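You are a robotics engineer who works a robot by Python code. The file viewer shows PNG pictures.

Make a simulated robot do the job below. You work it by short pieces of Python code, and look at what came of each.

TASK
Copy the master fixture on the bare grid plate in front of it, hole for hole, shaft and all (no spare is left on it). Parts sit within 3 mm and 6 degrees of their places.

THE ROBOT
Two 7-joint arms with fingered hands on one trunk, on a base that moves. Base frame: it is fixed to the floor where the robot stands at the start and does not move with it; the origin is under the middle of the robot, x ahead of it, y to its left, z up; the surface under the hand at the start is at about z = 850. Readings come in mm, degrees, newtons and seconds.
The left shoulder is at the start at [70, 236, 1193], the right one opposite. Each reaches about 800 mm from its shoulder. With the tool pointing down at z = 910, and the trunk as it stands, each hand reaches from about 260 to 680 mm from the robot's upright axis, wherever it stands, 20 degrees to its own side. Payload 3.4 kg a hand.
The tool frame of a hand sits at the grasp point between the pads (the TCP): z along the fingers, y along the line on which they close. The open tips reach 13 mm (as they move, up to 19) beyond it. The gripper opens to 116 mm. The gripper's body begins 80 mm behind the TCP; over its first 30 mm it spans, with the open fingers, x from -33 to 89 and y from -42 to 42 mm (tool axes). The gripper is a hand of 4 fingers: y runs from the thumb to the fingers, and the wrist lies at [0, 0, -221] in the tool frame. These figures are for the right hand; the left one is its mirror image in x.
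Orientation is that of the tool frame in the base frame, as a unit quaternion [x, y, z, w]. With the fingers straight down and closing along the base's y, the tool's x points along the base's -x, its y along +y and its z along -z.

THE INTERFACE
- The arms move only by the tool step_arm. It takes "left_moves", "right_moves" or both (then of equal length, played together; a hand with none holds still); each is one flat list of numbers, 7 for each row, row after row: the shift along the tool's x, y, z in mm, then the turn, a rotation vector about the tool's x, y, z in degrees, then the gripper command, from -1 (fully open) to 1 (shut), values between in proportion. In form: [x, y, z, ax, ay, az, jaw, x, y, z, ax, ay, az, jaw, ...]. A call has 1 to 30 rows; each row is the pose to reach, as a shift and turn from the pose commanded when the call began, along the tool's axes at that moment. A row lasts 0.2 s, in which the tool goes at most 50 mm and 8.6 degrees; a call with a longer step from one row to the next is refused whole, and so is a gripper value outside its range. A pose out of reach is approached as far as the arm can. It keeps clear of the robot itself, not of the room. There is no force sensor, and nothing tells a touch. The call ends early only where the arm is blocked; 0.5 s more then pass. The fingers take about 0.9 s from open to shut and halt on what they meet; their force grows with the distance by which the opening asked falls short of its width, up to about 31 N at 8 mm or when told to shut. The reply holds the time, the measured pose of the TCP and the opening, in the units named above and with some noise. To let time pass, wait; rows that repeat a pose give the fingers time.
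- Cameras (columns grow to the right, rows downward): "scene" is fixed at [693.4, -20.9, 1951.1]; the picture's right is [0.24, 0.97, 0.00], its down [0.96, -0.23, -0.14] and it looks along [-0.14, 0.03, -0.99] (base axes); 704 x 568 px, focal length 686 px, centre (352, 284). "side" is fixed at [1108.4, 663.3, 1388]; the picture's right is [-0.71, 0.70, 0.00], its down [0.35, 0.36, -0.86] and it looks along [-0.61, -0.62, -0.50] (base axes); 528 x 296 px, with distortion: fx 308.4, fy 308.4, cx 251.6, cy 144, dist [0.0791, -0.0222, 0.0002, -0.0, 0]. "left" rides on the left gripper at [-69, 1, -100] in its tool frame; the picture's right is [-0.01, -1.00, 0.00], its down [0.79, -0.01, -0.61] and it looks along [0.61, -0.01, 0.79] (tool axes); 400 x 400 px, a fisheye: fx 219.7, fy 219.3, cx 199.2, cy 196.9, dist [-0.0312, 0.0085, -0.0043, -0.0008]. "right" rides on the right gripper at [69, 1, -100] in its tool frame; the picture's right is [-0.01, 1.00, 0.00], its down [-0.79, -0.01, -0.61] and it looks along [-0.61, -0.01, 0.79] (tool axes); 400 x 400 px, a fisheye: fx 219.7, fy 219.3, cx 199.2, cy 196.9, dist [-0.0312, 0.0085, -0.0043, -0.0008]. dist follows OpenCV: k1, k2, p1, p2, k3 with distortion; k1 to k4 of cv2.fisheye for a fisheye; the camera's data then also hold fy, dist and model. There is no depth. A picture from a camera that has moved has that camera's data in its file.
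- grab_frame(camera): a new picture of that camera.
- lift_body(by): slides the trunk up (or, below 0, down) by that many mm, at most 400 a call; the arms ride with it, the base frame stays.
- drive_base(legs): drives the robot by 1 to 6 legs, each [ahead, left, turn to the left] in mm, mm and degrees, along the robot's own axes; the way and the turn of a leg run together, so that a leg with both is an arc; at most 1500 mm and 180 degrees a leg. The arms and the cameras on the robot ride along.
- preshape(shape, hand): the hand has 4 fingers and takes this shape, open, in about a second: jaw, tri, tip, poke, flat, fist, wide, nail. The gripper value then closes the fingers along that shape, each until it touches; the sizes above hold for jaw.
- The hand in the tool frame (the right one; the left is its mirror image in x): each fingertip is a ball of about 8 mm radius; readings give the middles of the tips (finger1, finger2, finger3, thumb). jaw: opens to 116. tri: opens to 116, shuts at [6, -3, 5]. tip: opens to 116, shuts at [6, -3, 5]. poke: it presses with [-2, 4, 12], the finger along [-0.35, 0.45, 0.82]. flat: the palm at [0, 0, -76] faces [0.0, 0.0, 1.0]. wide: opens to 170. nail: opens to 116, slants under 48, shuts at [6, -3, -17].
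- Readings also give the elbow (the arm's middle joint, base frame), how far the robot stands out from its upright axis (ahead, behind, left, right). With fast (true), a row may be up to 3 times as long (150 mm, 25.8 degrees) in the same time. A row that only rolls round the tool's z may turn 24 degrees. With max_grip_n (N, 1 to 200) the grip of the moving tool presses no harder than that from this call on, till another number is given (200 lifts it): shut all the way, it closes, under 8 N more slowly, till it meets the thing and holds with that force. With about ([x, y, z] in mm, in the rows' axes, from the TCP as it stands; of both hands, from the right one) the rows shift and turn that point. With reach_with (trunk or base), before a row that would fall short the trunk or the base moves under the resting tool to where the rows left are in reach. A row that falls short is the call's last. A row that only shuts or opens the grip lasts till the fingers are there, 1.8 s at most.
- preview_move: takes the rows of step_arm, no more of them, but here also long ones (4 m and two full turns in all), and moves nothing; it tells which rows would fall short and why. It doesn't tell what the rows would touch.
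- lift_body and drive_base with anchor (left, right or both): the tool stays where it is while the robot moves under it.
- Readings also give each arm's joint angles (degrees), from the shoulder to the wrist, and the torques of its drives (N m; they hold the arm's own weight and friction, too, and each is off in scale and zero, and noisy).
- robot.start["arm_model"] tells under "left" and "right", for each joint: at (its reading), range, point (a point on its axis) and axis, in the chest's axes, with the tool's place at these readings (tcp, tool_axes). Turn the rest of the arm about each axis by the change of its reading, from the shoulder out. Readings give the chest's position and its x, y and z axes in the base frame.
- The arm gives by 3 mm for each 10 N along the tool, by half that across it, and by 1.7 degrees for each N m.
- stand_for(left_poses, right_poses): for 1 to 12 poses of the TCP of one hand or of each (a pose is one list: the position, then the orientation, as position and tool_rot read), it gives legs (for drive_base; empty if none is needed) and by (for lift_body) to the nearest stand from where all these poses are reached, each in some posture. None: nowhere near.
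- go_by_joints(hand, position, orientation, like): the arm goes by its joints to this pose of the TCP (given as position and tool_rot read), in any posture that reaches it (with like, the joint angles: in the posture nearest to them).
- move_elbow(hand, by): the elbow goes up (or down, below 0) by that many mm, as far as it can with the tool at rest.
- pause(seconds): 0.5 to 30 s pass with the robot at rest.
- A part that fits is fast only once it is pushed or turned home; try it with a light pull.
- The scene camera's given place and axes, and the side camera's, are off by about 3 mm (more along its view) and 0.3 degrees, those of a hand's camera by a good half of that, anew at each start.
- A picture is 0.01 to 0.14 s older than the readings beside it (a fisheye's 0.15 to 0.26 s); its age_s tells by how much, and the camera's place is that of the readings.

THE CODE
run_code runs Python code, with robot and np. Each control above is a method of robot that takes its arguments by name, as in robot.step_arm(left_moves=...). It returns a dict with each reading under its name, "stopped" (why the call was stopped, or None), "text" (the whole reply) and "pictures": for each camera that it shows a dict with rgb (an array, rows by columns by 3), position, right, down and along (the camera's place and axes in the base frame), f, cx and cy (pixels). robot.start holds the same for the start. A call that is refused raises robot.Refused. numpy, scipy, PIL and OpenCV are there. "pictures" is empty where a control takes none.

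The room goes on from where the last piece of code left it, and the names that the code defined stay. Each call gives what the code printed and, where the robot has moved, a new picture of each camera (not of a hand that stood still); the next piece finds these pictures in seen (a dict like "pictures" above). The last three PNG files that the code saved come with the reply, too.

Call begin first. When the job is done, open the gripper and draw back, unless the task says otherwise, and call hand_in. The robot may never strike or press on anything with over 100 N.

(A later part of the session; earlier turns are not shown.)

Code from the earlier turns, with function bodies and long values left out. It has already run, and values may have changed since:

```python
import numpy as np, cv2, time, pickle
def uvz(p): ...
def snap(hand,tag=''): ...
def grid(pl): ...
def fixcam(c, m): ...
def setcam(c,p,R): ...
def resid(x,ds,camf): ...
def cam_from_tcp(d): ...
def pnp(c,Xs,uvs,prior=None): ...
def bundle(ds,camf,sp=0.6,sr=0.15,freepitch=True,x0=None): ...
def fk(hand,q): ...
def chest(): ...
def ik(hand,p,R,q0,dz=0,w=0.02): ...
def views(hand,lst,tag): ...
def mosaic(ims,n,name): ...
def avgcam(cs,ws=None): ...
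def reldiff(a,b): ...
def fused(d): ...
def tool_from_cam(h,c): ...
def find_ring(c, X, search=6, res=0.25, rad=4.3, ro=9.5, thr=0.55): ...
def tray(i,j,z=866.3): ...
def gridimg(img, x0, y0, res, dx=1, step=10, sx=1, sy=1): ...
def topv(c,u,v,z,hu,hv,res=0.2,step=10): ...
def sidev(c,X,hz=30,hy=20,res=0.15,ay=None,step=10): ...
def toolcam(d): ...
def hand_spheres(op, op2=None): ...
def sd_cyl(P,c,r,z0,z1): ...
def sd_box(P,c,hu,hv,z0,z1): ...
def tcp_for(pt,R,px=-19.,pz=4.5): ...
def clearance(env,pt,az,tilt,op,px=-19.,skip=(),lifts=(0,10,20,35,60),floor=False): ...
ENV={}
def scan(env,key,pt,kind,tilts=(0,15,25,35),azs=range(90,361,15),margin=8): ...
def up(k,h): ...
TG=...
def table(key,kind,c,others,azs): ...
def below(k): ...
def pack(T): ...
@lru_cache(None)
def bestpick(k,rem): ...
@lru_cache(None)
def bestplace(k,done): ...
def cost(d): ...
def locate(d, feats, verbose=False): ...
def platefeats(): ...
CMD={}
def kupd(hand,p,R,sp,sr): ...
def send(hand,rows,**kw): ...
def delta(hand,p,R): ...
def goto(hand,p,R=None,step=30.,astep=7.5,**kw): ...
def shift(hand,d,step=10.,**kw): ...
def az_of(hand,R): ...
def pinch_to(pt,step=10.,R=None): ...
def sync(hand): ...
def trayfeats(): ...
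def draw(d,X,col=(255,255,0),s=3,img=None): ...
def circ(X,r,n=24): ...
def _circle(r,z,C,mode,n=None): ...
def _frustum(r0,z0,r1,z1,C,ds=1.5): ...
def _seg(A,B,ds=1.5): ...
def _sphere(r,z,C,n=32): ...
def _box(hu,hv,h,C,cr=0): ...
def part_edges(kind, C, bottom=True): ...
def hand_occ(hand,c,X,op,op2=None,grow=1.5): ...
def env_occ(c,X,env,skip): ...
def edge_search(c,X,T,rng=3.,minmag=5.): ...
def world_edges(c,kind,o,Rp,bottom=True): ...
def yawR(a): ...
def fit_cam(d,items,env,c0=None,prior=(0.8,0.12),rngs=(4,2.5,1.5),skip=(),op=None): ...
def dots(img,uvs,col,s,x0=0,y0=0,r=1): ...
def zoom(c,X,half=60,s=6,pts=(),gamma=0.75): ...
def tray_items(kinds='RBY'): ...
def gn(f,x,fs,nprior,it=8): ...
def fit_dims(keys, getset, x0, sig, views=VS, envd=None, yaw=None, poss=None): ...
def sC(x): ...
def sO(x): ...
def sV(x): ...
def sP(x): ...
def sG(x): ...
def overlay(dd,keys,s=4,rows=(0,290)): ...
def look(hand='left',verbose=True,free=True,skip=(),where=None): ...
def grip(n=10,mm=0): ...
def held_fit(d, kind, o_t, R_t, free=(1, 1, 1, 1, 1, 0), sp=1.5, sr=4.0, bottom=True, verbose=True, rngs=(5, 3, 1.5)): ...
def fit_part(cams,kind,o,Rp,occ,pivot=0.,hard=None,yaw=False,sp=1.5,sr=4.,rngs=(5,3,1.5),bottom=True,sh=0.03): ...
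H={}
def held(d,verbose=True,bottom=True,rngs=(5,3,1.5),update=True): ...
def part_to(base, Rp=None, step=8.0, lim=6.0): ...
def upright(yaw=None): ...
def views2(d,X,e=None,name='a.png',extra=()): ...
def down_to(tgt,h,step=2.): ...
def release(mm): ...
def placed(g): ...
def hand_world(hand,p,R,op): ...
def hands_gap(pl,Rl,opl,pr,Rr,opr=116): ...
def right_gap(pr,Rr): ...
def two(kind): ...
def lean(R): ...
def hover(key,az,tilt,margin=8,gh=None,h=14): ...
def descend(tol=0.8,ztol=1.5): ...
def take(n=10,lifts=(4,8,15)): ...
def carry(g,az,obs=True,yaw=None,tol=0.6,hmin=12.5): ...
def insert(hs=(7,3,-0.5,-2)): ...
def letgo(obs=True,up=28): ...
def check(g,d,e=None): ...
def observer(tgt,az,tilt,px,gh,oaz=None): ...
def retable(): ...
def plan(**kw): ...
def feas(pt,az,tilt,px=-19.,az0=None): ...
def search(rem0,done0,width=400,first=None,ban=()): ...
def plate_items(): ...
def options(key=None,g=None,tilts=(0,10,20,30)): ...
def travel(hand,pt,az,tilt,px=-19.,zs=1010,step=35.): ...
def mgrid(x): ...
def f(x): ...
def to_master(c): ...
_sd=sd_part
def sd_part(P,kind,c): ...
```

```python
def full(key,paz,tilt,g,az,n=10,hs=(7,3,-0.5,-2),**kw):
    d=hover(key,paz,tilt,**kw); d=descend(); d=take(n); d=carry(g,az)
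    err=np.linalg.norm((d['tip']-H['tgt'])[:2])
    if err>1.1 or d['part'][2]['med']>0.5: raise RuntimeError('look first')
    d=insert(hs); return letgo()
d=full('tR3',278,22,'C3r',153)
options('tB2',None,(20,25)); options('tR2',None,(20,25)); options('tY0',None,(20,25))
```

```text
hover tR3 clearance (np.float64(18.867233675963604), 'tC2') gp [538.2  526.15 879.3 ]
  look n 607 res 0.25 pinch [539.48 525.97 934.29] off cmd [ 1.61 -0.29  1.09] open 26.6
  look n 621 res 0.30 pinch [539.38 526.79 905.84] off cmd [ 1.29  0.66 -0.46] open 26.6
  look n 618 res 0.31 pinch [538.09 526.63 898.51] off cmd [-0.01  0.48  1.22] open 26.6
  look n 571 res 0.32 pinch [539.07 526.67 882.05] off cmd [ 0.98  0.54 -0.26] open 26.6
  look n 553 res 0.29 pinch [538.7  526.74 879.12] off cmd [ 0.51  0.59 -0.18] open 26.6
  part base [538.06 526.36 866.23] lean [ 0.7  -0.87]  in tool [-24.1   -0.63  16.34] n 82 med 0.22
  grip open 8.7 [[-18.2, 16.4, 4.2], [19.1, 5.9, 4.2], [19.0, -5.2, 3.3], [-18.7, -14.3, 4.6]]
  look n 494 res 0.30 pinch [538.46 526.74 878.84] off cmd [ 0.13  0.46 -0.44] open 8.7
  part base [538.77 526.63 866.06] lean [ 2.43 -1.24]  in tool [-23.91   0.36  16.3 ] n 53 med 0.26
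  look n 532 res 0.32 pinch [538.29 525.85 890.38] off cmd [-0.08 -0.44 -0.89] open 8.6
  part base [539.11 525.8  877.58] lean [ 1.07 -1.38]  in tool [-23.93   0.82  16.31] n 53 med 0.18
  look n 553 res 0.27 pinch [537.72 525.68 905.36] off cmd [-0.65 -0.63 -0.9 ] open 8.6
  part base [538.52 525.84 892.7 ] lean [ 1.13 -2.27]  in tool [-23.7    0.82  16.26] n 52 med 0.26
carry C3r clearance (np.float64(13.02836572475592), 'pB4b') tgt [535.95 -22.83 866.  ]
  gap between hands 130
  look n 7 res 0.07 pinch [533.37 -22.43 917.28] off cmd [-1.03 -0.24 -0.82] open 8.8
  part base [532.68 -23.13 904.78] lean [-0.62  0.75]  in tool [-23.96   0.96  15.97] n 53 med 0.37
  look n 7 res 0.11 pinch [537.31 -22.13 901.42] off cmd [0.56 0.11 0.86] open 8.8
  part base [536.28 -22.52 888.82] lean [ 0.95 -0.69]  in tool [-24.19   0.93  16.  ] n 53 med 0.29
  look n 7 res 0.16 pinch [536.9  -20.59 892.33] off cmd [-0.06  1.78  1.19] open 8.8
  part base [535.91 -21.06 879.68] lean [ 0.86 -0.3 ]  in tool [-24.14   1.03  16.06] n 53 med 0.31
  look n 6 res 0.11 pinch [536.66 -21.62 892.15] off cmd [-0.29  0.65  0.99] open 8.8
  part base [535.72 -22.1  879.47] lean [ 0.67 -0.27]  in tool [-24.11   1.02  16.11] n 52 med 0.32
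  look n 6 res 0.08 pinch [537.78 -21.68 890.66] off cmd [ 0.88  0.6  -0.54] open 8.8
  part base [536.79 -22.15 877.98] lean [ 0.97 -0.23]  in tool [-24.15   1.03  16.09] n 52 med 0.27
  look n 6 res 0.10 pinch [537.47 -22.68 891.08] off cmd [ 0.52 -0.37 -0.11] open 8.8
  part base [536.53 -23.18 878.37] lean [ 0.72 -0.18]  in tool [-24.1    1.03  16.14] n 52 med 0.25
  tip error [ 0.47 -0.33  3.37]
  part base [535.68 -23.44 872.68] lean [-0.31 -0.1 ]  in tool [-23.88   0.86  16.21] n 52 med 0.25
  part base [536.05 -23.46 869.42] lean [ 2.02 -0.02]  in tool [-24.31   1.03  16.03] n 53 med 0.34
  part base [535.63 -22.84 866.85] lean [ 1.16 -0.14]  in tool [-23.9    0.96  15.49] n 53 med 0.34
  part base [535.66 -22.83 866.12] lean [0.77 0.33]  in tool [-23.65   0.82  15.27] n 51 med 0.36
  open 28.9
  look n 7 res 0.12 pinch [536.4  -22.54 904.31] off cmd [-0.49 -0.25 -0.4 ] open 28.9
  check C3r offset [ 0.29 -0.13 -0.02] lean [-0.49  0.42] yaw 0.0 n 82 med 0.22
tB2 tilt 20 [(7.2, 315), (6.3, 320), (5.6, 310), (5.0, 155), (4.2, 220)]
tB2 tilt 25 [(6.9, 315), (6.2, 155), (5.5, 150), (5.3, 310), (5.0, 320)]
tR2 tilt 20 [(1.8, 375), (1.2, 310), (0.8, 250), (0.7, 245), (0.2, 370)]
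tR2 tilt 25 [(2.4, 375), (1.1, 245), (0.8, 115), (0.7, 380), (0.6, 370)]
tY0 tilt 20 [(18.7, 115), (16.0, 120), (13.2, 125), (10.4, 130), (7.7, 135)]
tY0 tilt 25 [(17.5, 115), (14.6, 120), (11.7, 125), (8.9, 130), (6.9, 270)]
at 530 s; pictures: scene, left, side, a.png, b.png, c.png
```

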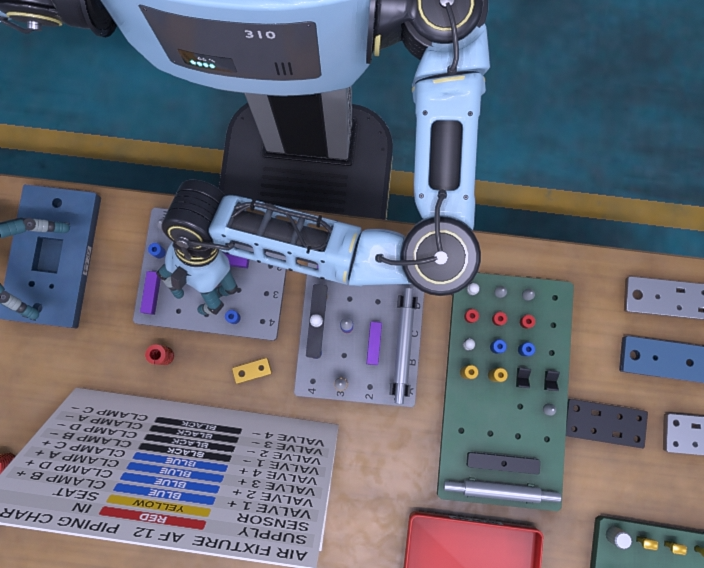

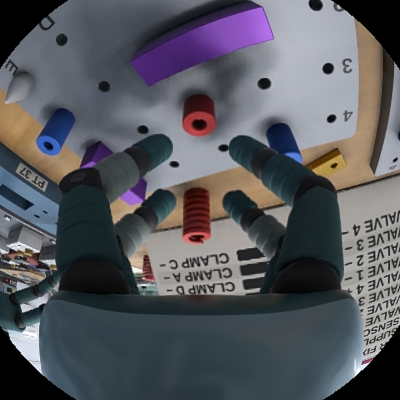

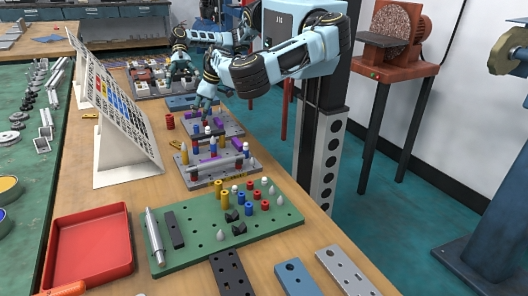

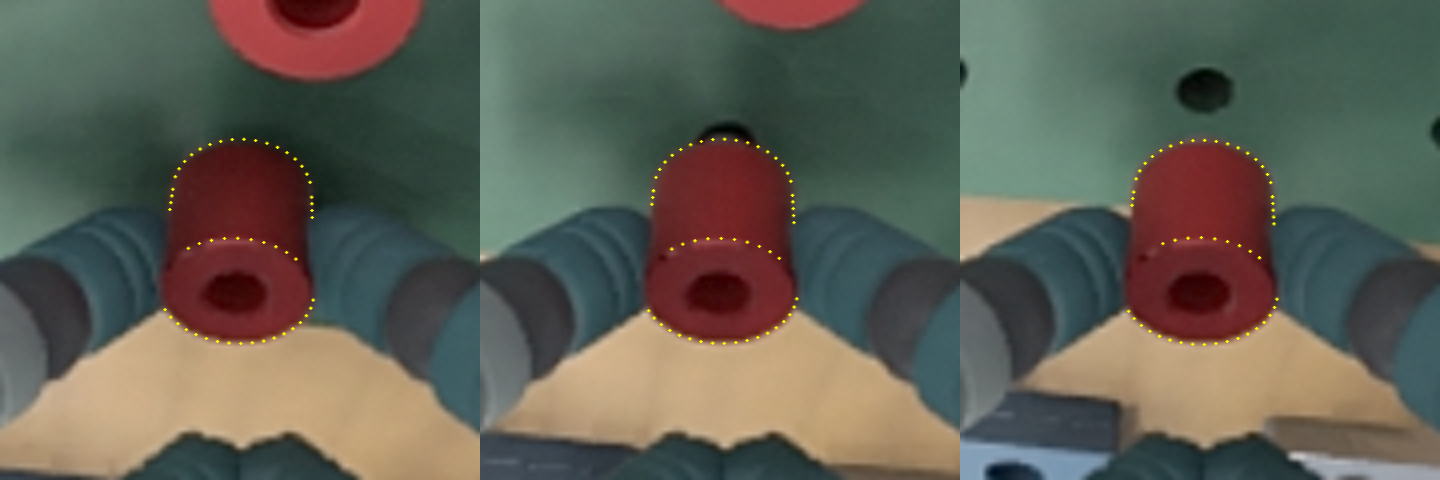

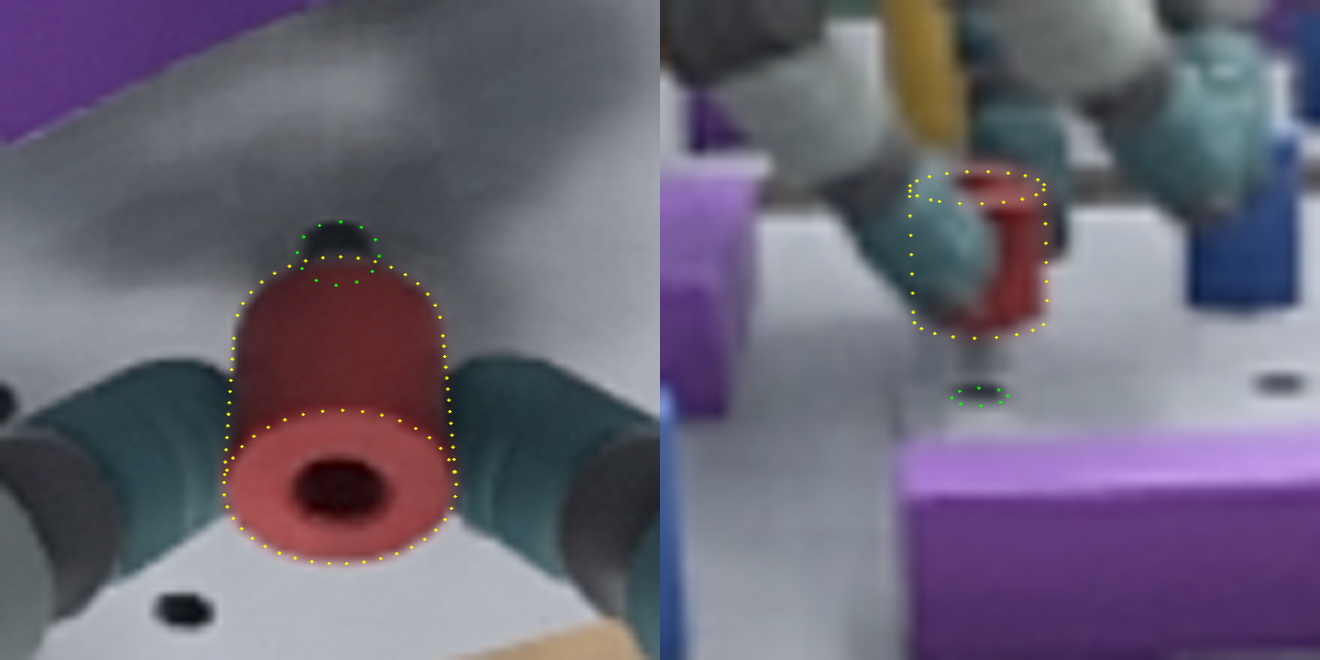

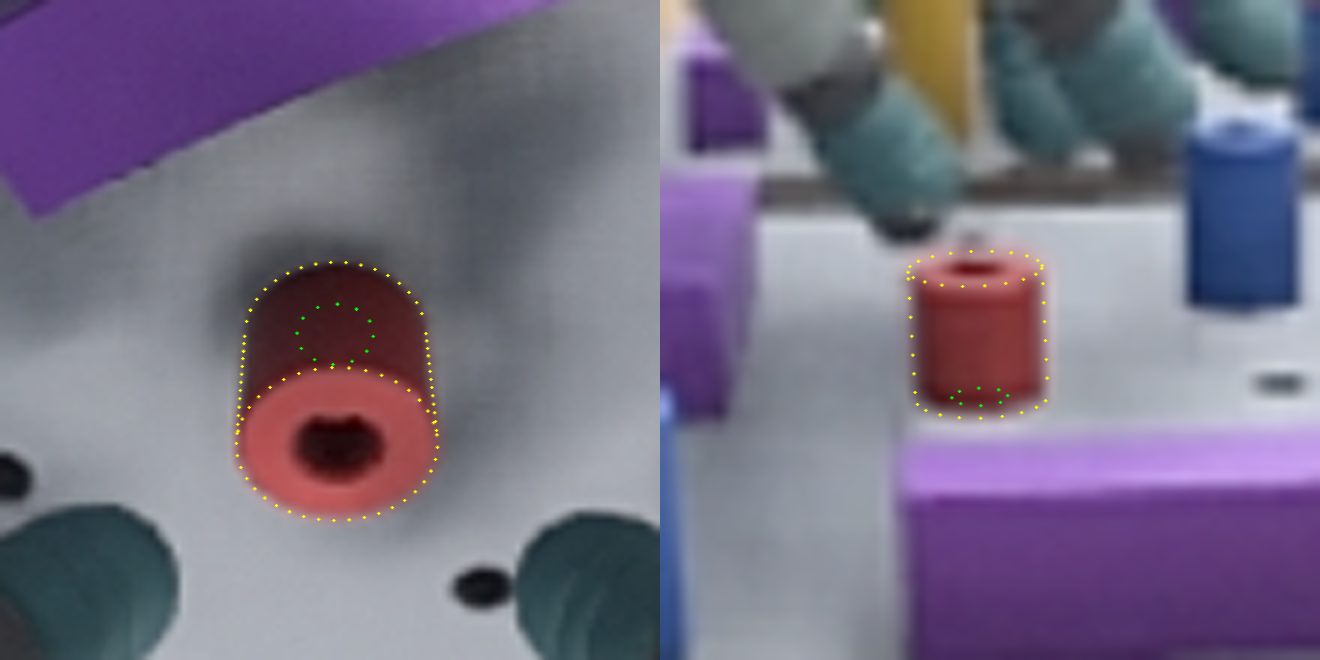

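```python
d=full('tY0',118,20,'A3y',200)
options('tY1','D4y',(20,30))
```

```text
hover tY0 clearance (np.float64(17.072411687156478), 'tY1') gp [627.25 394.81 906.3 ]
  look n 603 res 0.17 pinch [627.46 396.9  962.88] off cmd [0.2  2.14 0.65] open 28.0
  look n 646 res 0.19 pinch [626.69 394.44 935.45] off cmd [-0.57 -0.32 -0.79] open 28.0
  look n 635 res 0.20 pinch [627.   393.06 925.85] off cmd [-0.24 -1.81 -1.55] open 28.0
  look n 640 res 0.22 pinch [628.12 394.19 925.16] off cmd [ 0.89 -0.68 -0.78] open 28.0
  look n 639 res 0.21 pinch [627.65 396.03 909.5 ] off cmd [0.42 1.15 0.09] open 28.0
  look n 640 res 0.24 pinch [627.61 395.52 906.41] off cmd [0.29 0.72 0.17] open 28.0
  part base [627.29 394.51 866.39] lean [-0.01  0.47]  in tool [-32.13   0.89  42.31] n 120 med 0.27
  grip open 10.1 [[-19.7, 18.0, 5.1], [19.6, 5.7, 4.2], [18.4, -4.7, 2.4], [-18.2, -13.3, 3.4]]
  look n 552 res 0.23 pinch [627.66 395.63 906.37] off cmd [0.27 0.67 0.11] open 10.1
  part base [627.47 394.19 866.43] lean [-1.71  0.27]  in tool [-31.73   0.96  42.38] n 97 med 0.19
  look n 565 res 0.22 pinch [628.39 396.64 917.59] off cmd [ 0.99  1.68 -0.66] open 10.1
  part base [628.28 395.19 877.62] lean [-1.84  0.29]  in tool [-31.73   0.92  42.41] n 98 med 0.16
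  look n 544 res 0.18 pinch [627.91 395.36 932.75] off cmd [ 0.51  0.4  -0.49] open 10.1
  part base [627.8  393.79 892.79] lean [-1.91  0.4 ]  in tool [-31.66   1.    42.42] n 98 med 0.13
carry A3y clearance (np.float64(24.22979984411105), 'mbridge') tgt [537.29  67.16 866.  ]
  gap between hands 222
  look n 6 res 0.05 pinch [537.55  68.24 945.37] off cmd [-0.07 -0.11 -0.71] open 9.4
  part base [538.7   67.43 904.85] lean [-0.28 -0.57]  in tool [-32.14   1.34  42.83] n 98 med 0.21
  look n 361 res 0.21 pinch [535.41  67.82 927.49] off cmd [-0.93 -0.48 -1.08] open 9.4
  part base [536.17  66.39 886.83] lean [0.28 0.31]  in tool [-32.28   1.33  42.94] n 98 med 0.22
  look n 327 res 0.18 pinch [536.09  69.29 918.3 ] off cmd [-0.36  0.85 -0.92] open 9.4
  part base [536.59  67.77 877.6 ] lean [0.67 0.47]  in tool [-32.52   1.31  42.9 ] n 98 med 0.26
  look n 323 res 0.20 pinch [536.74  68.74 918.57] off cmd [ 0.02  0.16 -0.66] open 9.4
  part base [537.27  67.22 877.83] lean [0.64 0.46]  in tool [-32.53   1.35  42.93] n 98 med 0.27
  tip error [-0.12 -0.02  2.83]
  part base [536.46  67.04 872.67] lean [1.15 0.5 ]  in tool [-32.85   1.25  42.91] n 95 med 0.28
  part base [536.79  67.21 867.93] lean [2.06 1.08]  in tool [-33.61   1.38  42.75] n 96 med 0.37
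  part base [536.89  67.36 866.25] lean [1.35 0.37]  in tool [-32.86   1.17  42.82] n 96 med 0.26
  part base [536.82  67.3  866.11] lean [1.19 0.16]  in tool [-32.63   1.07  42.67] n 97 med 0.27
  open 29.8
  look n 444 res 0.22 pinch [538.32  67.4  932.26] off cmd [ 1.59 -1.23 -0.49] open 29.8
  check A3y offset [-0.01  0.21 -0.02] lean [ 0.25 -0.2 ] yaw 0.0 n 122 med 0.25
tY1 tilt 20 [(19.8, 215), (19.8, 145), (19.2, 210), (19.2, 150), (18.7, 205)]
tY1 tilt 30 [(19.8, 395), (19.8, 325), (19.4, 215), (19.2, 390), (19.2, 330)]
D4y tilt 20 {60: 15, 80: 16, 100: 21, 120: 12, 140: 8, 160: 14, 180: 14, 200: 8, 220: 12, 240: 21, 260: 16, 280: 15, 300: 21}
D4y tilt 30 {60: 13, 80: 15, 100: 24, 120: 16, 140: 14, 160: 15, 180: 14, 200: 14, 220: 16, 240: 23, 260: 15, 280: 13, 300: 17}
at 577 s; pictures: scene, left, side, a.png, b.png, c.png
```

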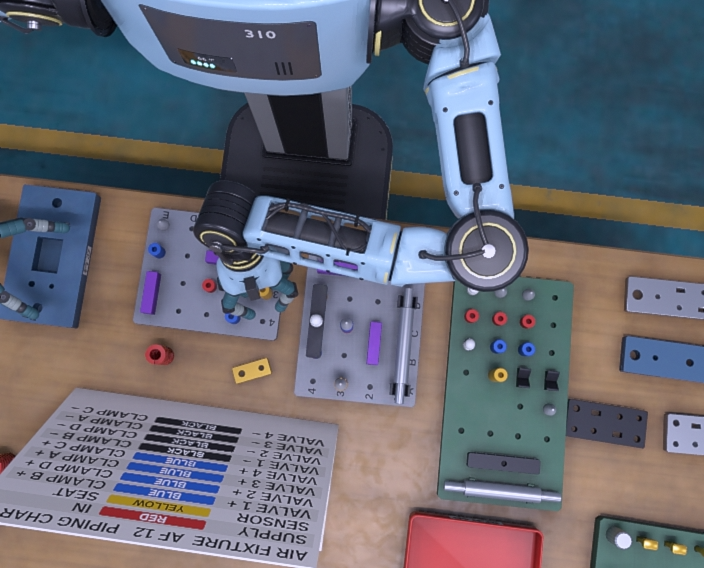

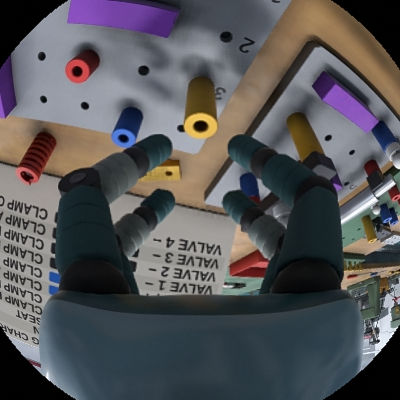

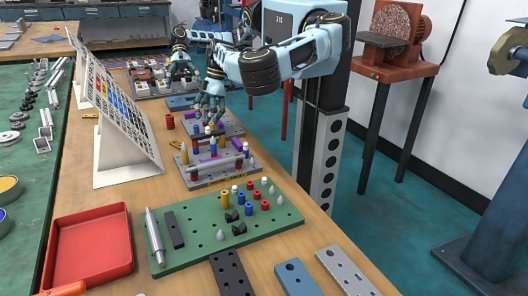

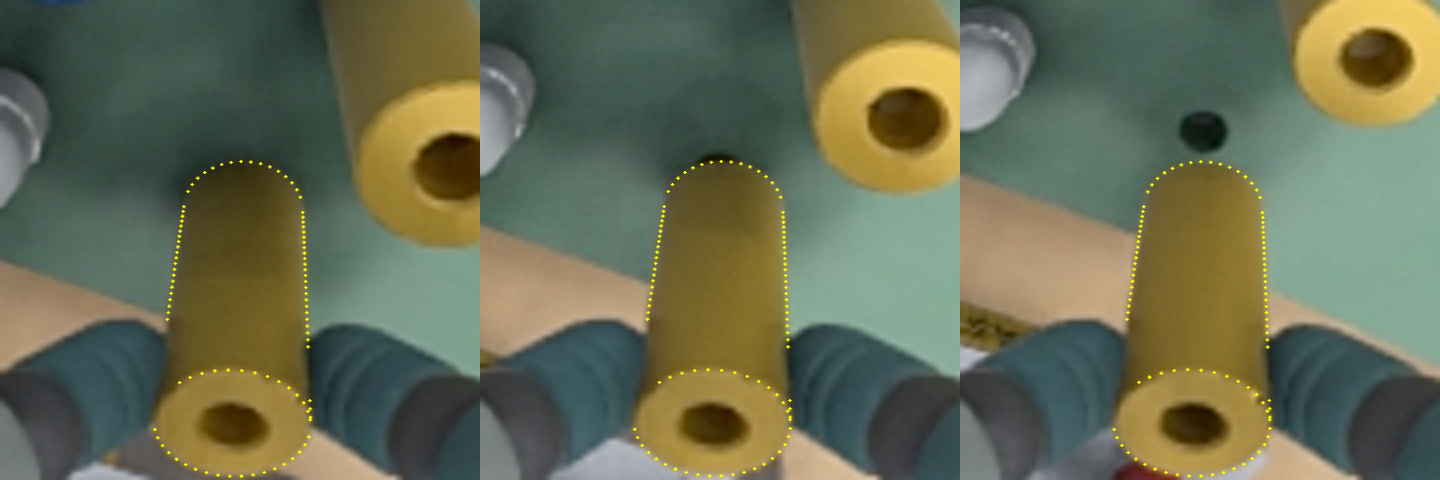

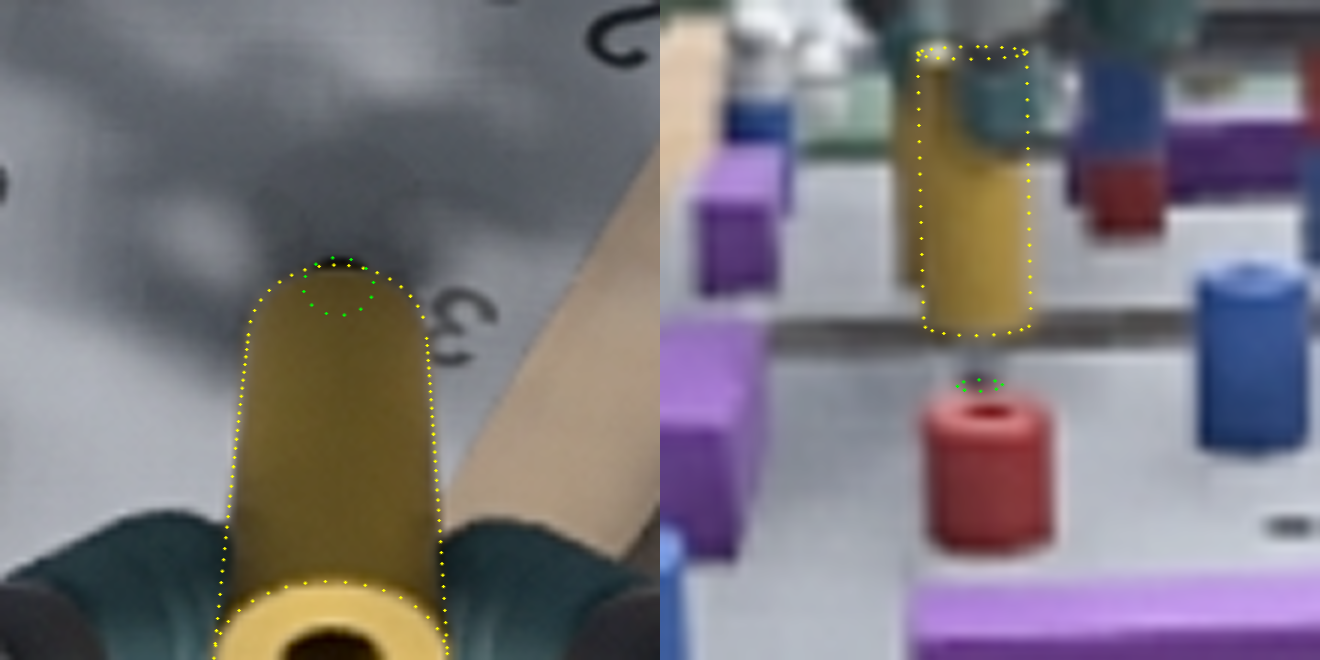

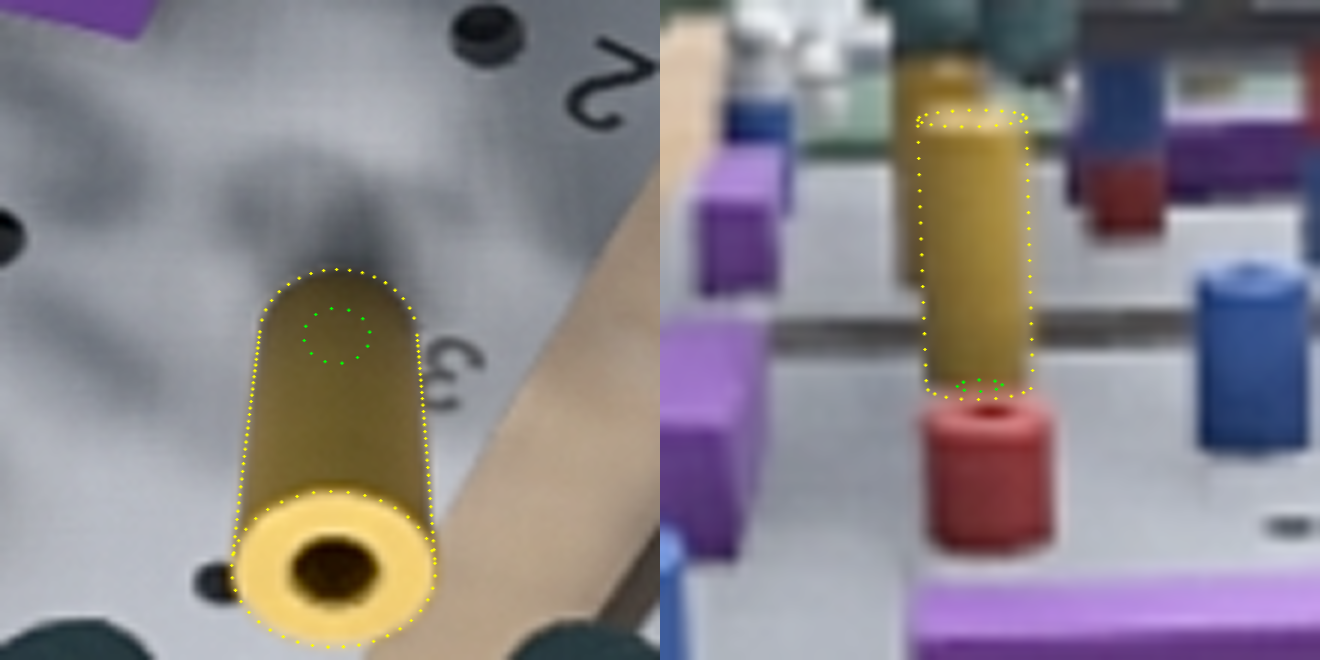

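```python
d=full('tY1',215,22,'D4y',102)
options('tB2','C3b',(20,30)); options('tB1',None,(20,30))
```

```text
hover tY1 clearance (np.float64(19.789831350329717), 'tV2') gp [626.9  438.81 906.3 ]
  look n 870 res 0.20 pinch [627.84 438.78 961.98] off cmd [ 0.85  0.01 -0.25] open 29.3
  look n 829 res 0.21 pinch [626.78 439.12 936.97] off cmd [-0.11  0.48  0.52] open 29.3
  look n 810 res 0.24 pinch [627.2  438.49 927.79] off cmd [ 0.31 -0.34  0.49] open 29.3
  look n 672 res 0.25 pinch [626.8  440.22 909.33] off cmd [-0.1   1.4   0.04] open 29.3
  look n 634 res 0.27 pinch [626.77 439.94 906.12] off cmd [-0.13  1.11 -0.18] open 29.3
  look n 631 res 0.24 pinch [627.76 438.93 905.59] off cmd [ 0.87  0.1  -0.7 ] open 29.3
  look n 649 res 0.26 pinch [627.69 439.65 906.78] off cmd [0.79 0.82 0.5 ] open 29.3
  look n 646 res 0.27 pinch [627.62 439.36 907.01] off cmd [0.72 0.53 0.72] open 29.3
  look n 635 res 0.26 pinch [626.56 438.96 906.24] off cmd [-0.33  0.12 -0.05] open 29.3
  part base [626.87 438.84 866.48] lean [ 0.06 -0.04]  in tool [-33.76   0.31  41.42] n 122 med 0.27
  grip open 9.7 [[-19.0, 14.0, 4.4], [19.2, 3.7, 4.2], [18.9, -7.3, 4.2], [-19.4, -14.2, 4.0]]
  look n 540 res 0.26 pinch [627.42 438.94 906.31] off cmd [ 0.62  0.1  -0.  ] open 9.7
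  part base [627.67 438.82 866.17] lean [ 0.31 -0.31]  in tool [-33.86   0.21  41.79] n 96 med 0.17
  look n 594 res 0.26 pinch [627.38 438.73 918.17] off cmd [ 0.59 -0.11 -0.14] open 9.7
  part base [627.5  438.85 877.99] lean [ 0.53 -0.69]  in tool [-33.85  -0.07  41.84] n 96 med 0.23
  look n 650 res 0.23 pinch [626.65 439.12 934.43] off cmd [-0.14  0.27  1.14] open 9.6
  part base [626.67 439.3  894.28] lean [ 0.69 -0.8 ]  in tool [-33.91  -0.13  41.78] n 97 med 0.24
carry D4y clearance (np.float64(21.085126376866114), 'spring') tgt [580.28 -68.49 866.  ]
  gap between hands 111
  look n 358 res 0.19 pinch [580.68 -70.32 944.37] off cmd [ 0.06 -1.58 -0.97] open 9.4
  part base [580.61 -70.13 904.03] lean [-0.66 -0.74]  in tool [-34.21   0.17  41.86] n 97 med 0.30
  look n 357 res 0.19 pinch [579.18 -67.92 928.31] off cmd [-1.67  0.21 -0.07] open 9.4
  part base [578.67 -68.13 887.85] lean [-0.09 -0.17]  in tool [-34.24   0.2   41.98] n 96 med 0.40
  look n 339 res 0.19 pinch [578.87 -68.42 919.51] off cmd [-1.98 -0.24  0.55] open 9.4
  part base [578.44 -68.71 878.99] lean [-0.08 -0.06]  in tool [-34.23   0.14  42.06] n 95 med 0.34
  look n 339 res 0.18 pinch [580.89 -68.55 918.9 ] off cmd [ 0.14 -0.39 -0.14] open 9.4
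  part base [580.47 -68.88 878.37] lean [-0.08 -0.  ]  in tool [-34.16   0.12  42.09] n 95 med 0.31
  tip error [ 0.2  -0.39  3.37]
  part base [580.25 -68.51 872.06] lean [-0.08 -0.09]  in tool [-34.22   0.08  42.09] n 95 med 0.28
  part base [580.06 -68.49 869.23] lean [-0.02 -0.6 ]  in tool [-34.61   0.09  42.15] n 94 med 0.33
  part base [580.31 -68.54 866.42] lean [0.84 1.13]  in tool [-33.65   0.88  42.58] n 93 med 0.25
  part base [580.19 -68.54 866.07] lean [0.29 0.32]  in tool [-33.83   0.47  41.93] n 96 med 0.29
  open 30.6
  look n 456 res 0.20 pinch [580.19 -68.7  931.77] off cmd [-0.54 -0.61 -0.8 ] open 30.6
  check D4y offset [-0.04 -0.05 -0.01] lean [0.11 0.1 ] yaw -0.0 n 122 med 0.22
tB2 tilt 20 [(7.9, 225), (7.2, 315), (6.5, 155), (6.3, 320), (6.2, 230)]
tB2 tilt 30 [(7.5, 390), (7.5, 155), (7.2, 385), (7.1, 150), (6.2, 230)]
C3b tilt 20 {60: 18, 80: 10, 100: 4, 120: 9, 140: 14, 160: 5, 180: 7, 200: 16, 220: 13, 240: 11, 260: 16, 280: 16, 300: 18}
C3b tilt 30 {60: 18, 80: 14, 100: 10, 120: 15, 140: 19, 160: 11, 180: 11, 200: 19, 220: 14, 240: 9, 260: 12, 280: 16, 300: 18}
tB1 tilt 20 [(6.6, 405), (6.5, 335), (6.3, 140), (6.3, 135), (6.1, 205)]
tB1 tilt 30 [(8.7, 130), (7.7, 125), (7.5, 210), (7.1, 335), (7.1, 330)]
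at 629 s; pictures: scene, left, side, a.png, b.png, c.png
```

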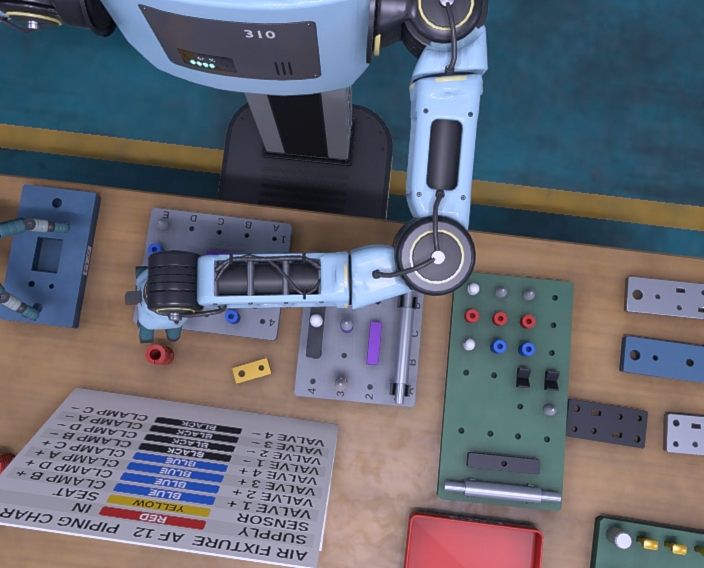

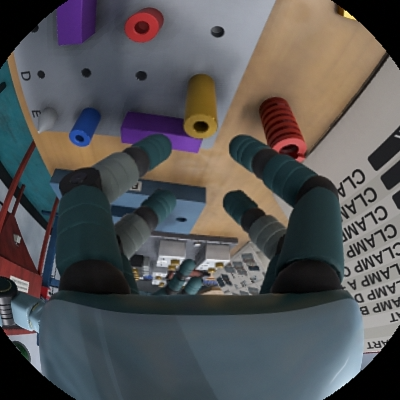

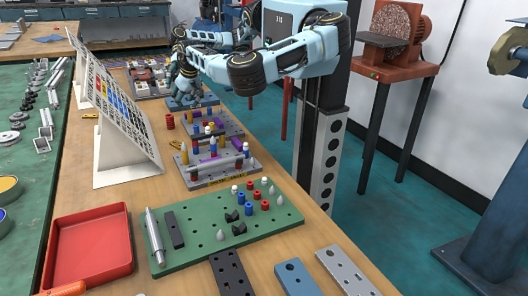

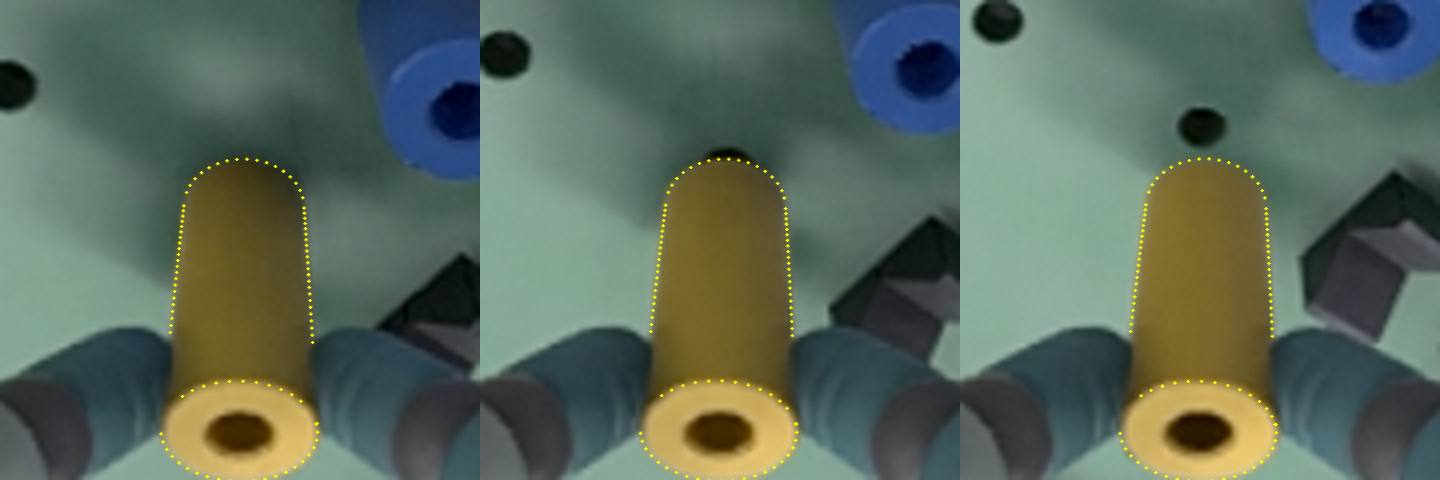

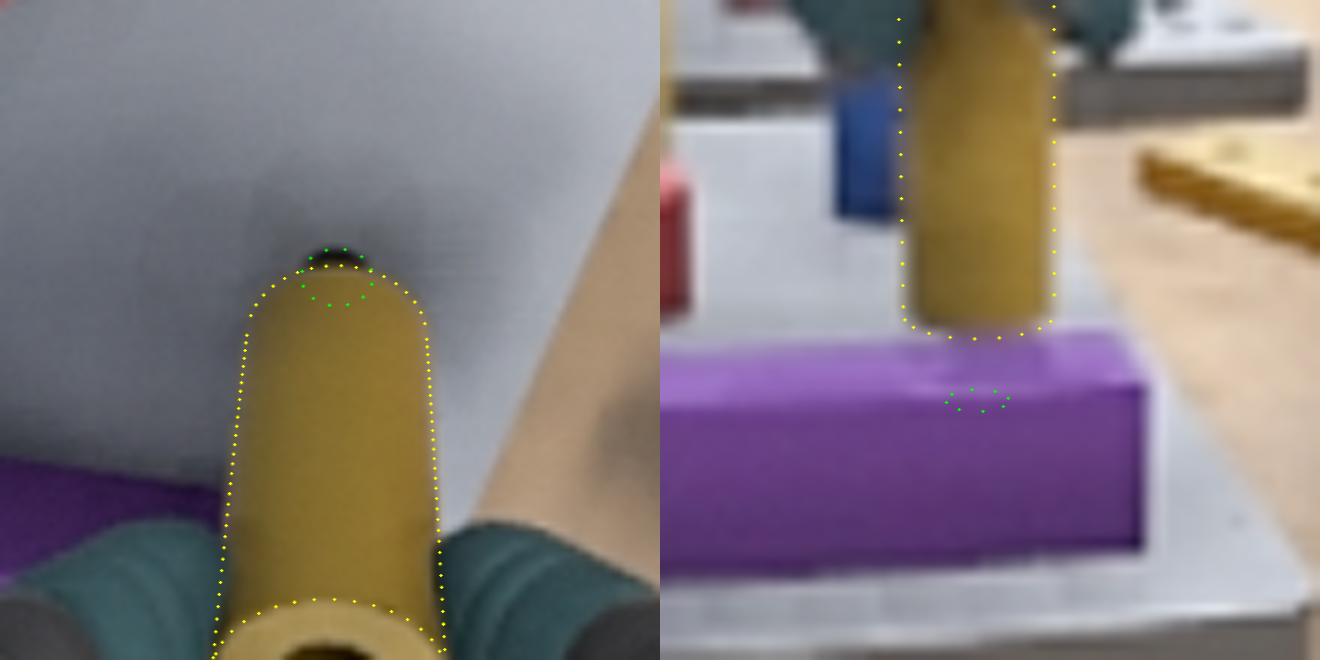

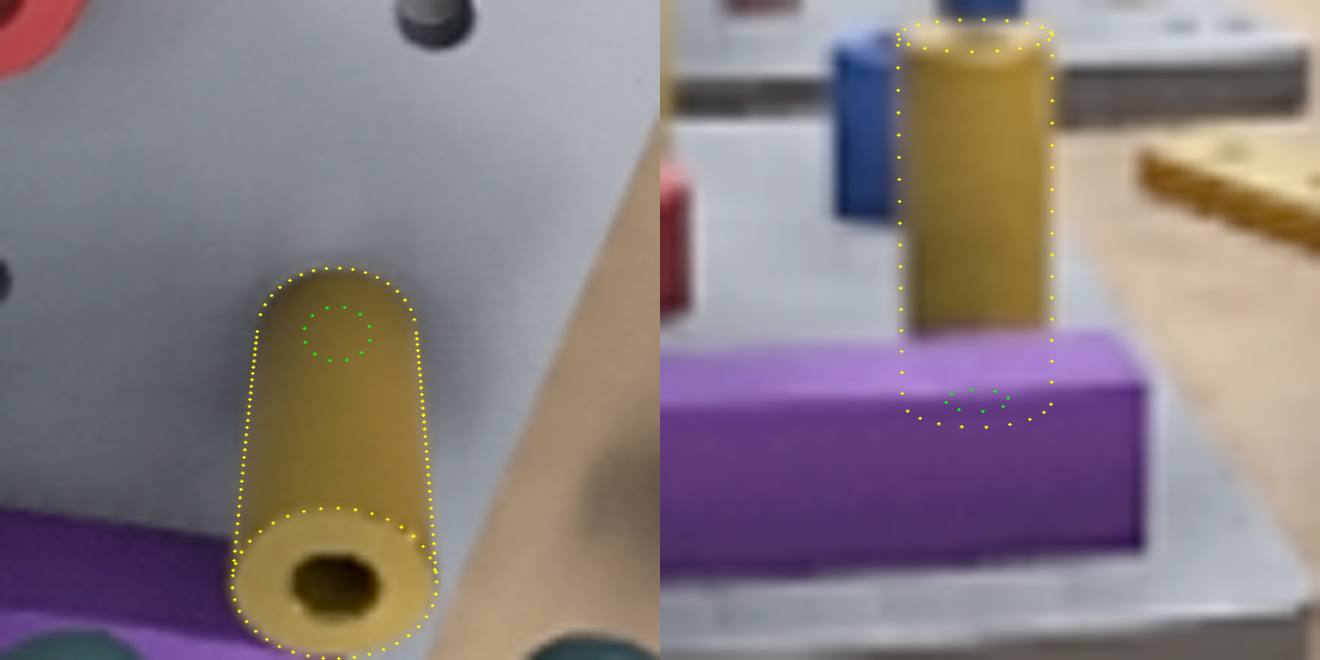

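```python
_look=look
def look(hand='left',**kw):
    if H.get('shut') and 'o' in H:
        c=CMD['left']; k=H['kind']
        if k=='P' and abs(uvz((c['R']@H['R'])[:,0])[1])>0.7: k='Pu'
        ENV['held']=(k,uvz(c['p']+c['R']@H['o'])-[0,0,11*(k=='S')])
    try: return _look(hand,**kw)
    finally: ENV.pop('held',None)
d=hover('tB2',225,23); d=descend(tol=0.9); d=take(10); d=carry('C3b',205)
```

```text
hover tB2 clearance (np.float64(7.50359201927818), 'tB1') gp [582.55 482.48 889.3 ]
  look n 781 res 0.21 pinch [582.31 480.84 942.83] off cmd [-0.53 -0.96  0.55] open 29.4
  look n 740 res 0.28 pinch [583.22 482.95 915.31] off cmd [ 0.7   0.36 -0.91] open 29.4
  look n 650 res 0.31 pinch [581.96 482.82 907.35] off cmd [-0.54  0.24  0.1 ] open 29.4
  look n 617 res 0.31 pinch [583.14 482.48 892.61] off cmd [ 0.64 -0.01  0.27] open 29.4
  look n 626 res 0.32 pinch [583.1  482.43 890.  ] off cmd [ 0.59 -0.05  0.66] open 29.4
  part base [582.86 482.66 866.42] lean [-0.69 -0.49]  in tool [-28.16  -0.33  26.22] n 95 med 0.23
  grip open 9.8 [[-19.4, 15.0, 3.9], [18.8, 5.1, 3.8], [18.7, -6.4, 4.7], [-19.0, -14.7, 4.0]]
  look n 497 res 0.33 pinch [583.11 482.43 889.9 ] off cmd [ 0.46 -0.03  0.38] open 9.7
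  part base [582.88 482.54 866.49] lean [-0.05 -0.87]  in tool [-28.16  -0.25  26.04] n 67 med 0.24
  look n 543 res 0.29 pinch [583.92 483.89 901.03] off cmd [ 1.24  1.4  -0.45] open 9.7
  part base [583.6  483.89 877.52] lean [ 0.22 -0.66]  in tool [-28.38  -0.22  26.06] n 67 med 0.20
  look n 551 res 0.29 pinch [583.64 484.07 916.81] off cmd [0.98 1.58 0.33] open 9.7
  part base [583.38 484.18 893.38] lean [-0.01 -0.83]  in tool [-28.23  -0.27  26.04] n 67 med 0.23
carry C3b clearance (np.float64(20.07319315326922), 'pD4y') tgt [536.03 -22.81 886.  ]
  gap between hands 136
  look n 7 res 0.06 pinch [535.47 -22.42 949.48] off cmd [-0.8  -0.2   0.57] open 9.7
  part base [535.07 -22.17 926.24] lean [ 0.05 -0.61]  in tool [-28.32  -0.3   25.79] n 66 med 0.35
  look n 7 res 0.08 pinch [535.57 -23.16 930.42] off cmd [-0.81 -0.38 -0.83] open 9.7
  part base [535.31 -23.18 907.19] lean [-0.26  0.09]  in tool [-28.22  -0.16  25.83] n 66 med 0.37
  look n 6 res 0.07 pinch [536.14 -22.75 921.45] off cmd [-0.12 -0.02 -0.28] open 9.6
  part base [535.72 -22.72 897.94] lean [-0.22  0.85]  in tool [-28.46  -0.28  26.02] n 67 med 0.24
  tip error [-0.28 -0.04  2.95]
at 665 s; pictures: scene, left, side, a.png, b.png
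```

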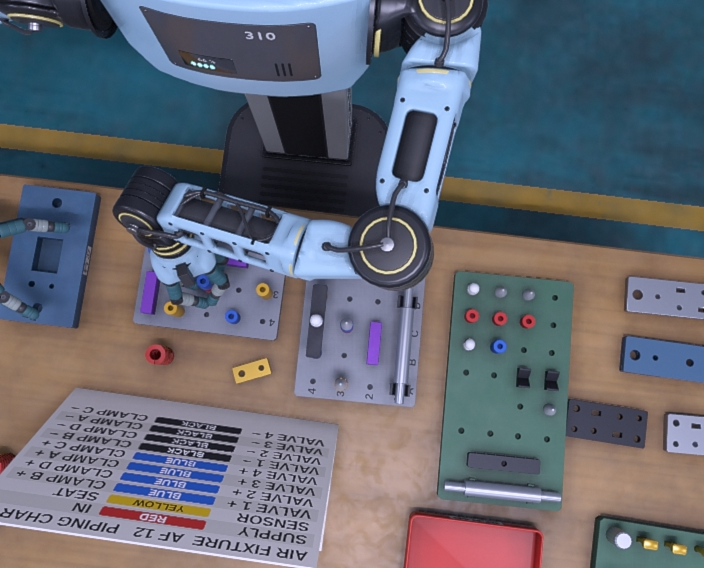

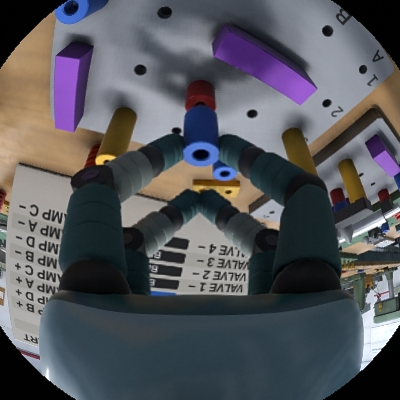

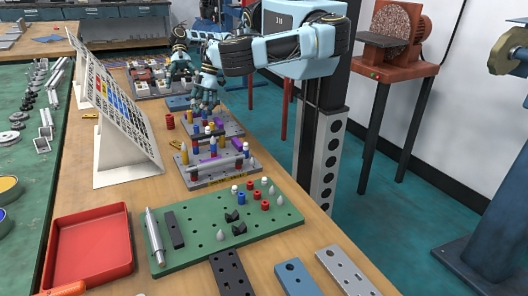

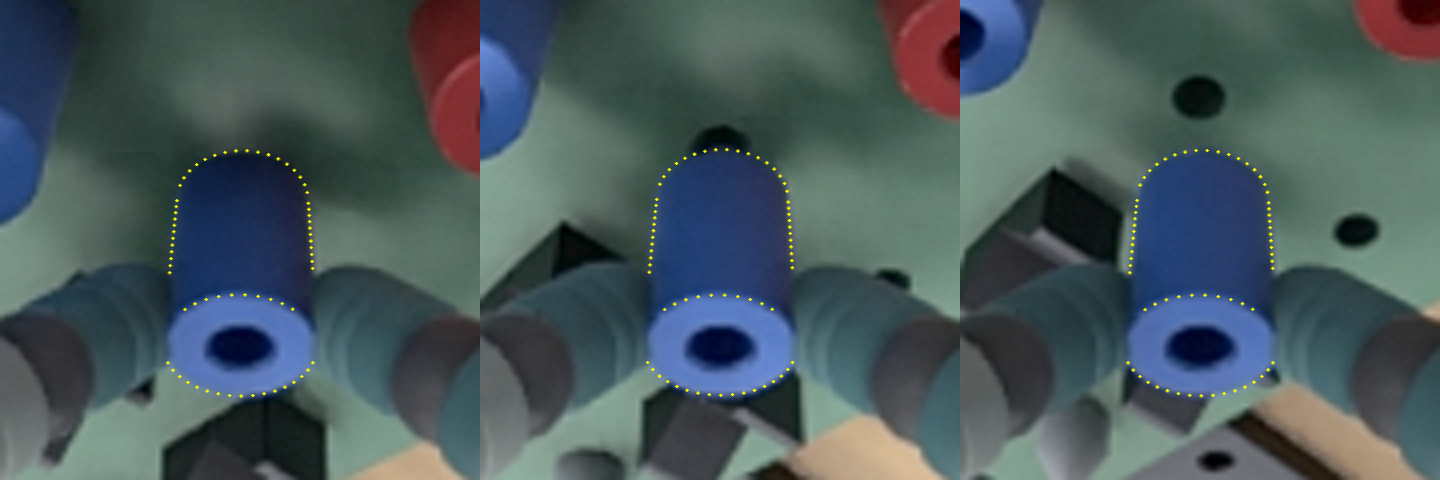

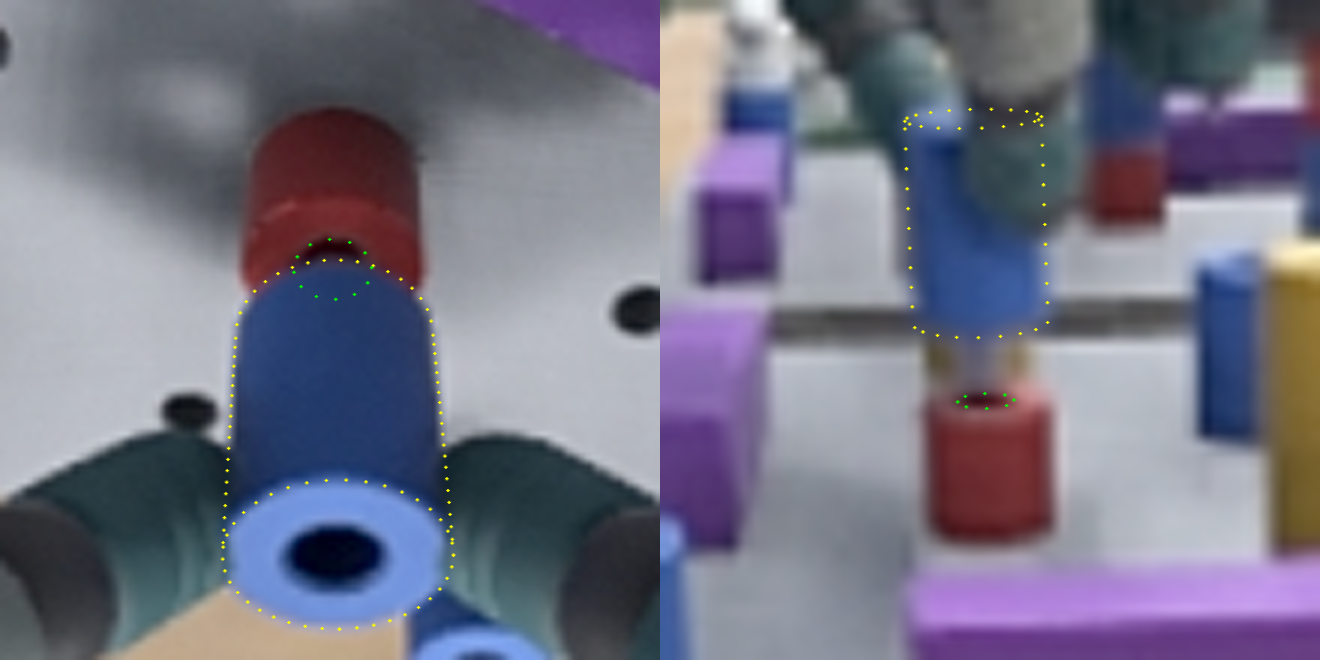

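```python
d=insert(); d=letgo(); plan(ban=(40,))
options('tR2',None,(20,30)); options('tC2',None,(10,20)); options('tC4',None,(20,30))
```

```text
part base [536.22 -22.86 891.9 ] lean [0.56 0.91]  in tool [-28.72  -0.38  25.93] n 67 med 0.27
  part base [536.03 -22.18 887.76] lean [0.1  1.35]  in tool [-28.61  -0.2   25.92] n 67 med 0.28
  part base [535.34 -22.63 886.05] lean [-0.19  0.44]  in tool [-28.04  -0.38  25.36] n 65 med 0.27
  part base [535.5  -22.5  885.97] lean [0.38 0.69]  in tool [-28.07  -0.38  24.92] n 64 med 0.28
  open 28.6
  look n 7 res 0.07 pinch [536.27 -22.05 934.78] off cmd [-0.18  0.76 -0.73] open 28.6
  check C3b offset [-0.32  0.16 -0.02] lean [0.14 0.37] yaw 0.0 n 95 med 0.25
0.3002392192497036
tC2 C3c tilt 10 pick 11.6 az 320 place 25.9 az 210
tR2 A1r tilt 20 pick 18.9 az 280 place 16.0 az 210
tO0 E2o tilt 20 pick 11.7 az 400 place 30.2 az 180
tR0 B4r tilt 10 pick 10.7 az 405 place 23.1 az 180
tR1 D1r tilt 30 pick 14.3 az 360 place 9.5 az 150
tC4 A3c tilt 20 pick 18.5 az 190 place 28.4 az 200
tV3 D1v tilt 20 pick 27.6 az 270 place 16.4 az 270
tV2 A1v tilt 20 pick 15.3 az 270 place 20.3 az 270
tS shaft tilt 0 pick -2.4 az 270 place 12.2 az 270
tG bridge tilt 0 pick 99.0 az 270 place 8.2 az 270
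tO2 C4o tilt 20 pick 17.2 az 115 place 26.1 az 150
tR2 tilt 20 [(8.7, 295), (7.2, 290), (7.0, 300), (6.1, 225), (5.9, 285)]
tR2 tilt 30 [(8.8, 295), (8.6, 300), (7.5, 155), (7.4, 290), (7.1, 150)]
tC2 tilt 10 [(11.5, 320), (9.8, 315), (9.4, 325), (7.7, 385), (7.2, 330)]
tC2 tilt 20 [(9.2, 320), (8.0, 385), (6.8, 315), (6.7, 380), (6.5, 325)]
tC4 tilt 20 [(18.8, 190), (17.4, 185), (16.6, 195), (14.6, 180), (14.2, 200)]
tC4 tilt 30 [(16.4, 190), (14.8, 195), (13.4, 185), (12.4, 200), (10.7, 180)]
at 674 s; pictures: scene, left, side, c.png
```

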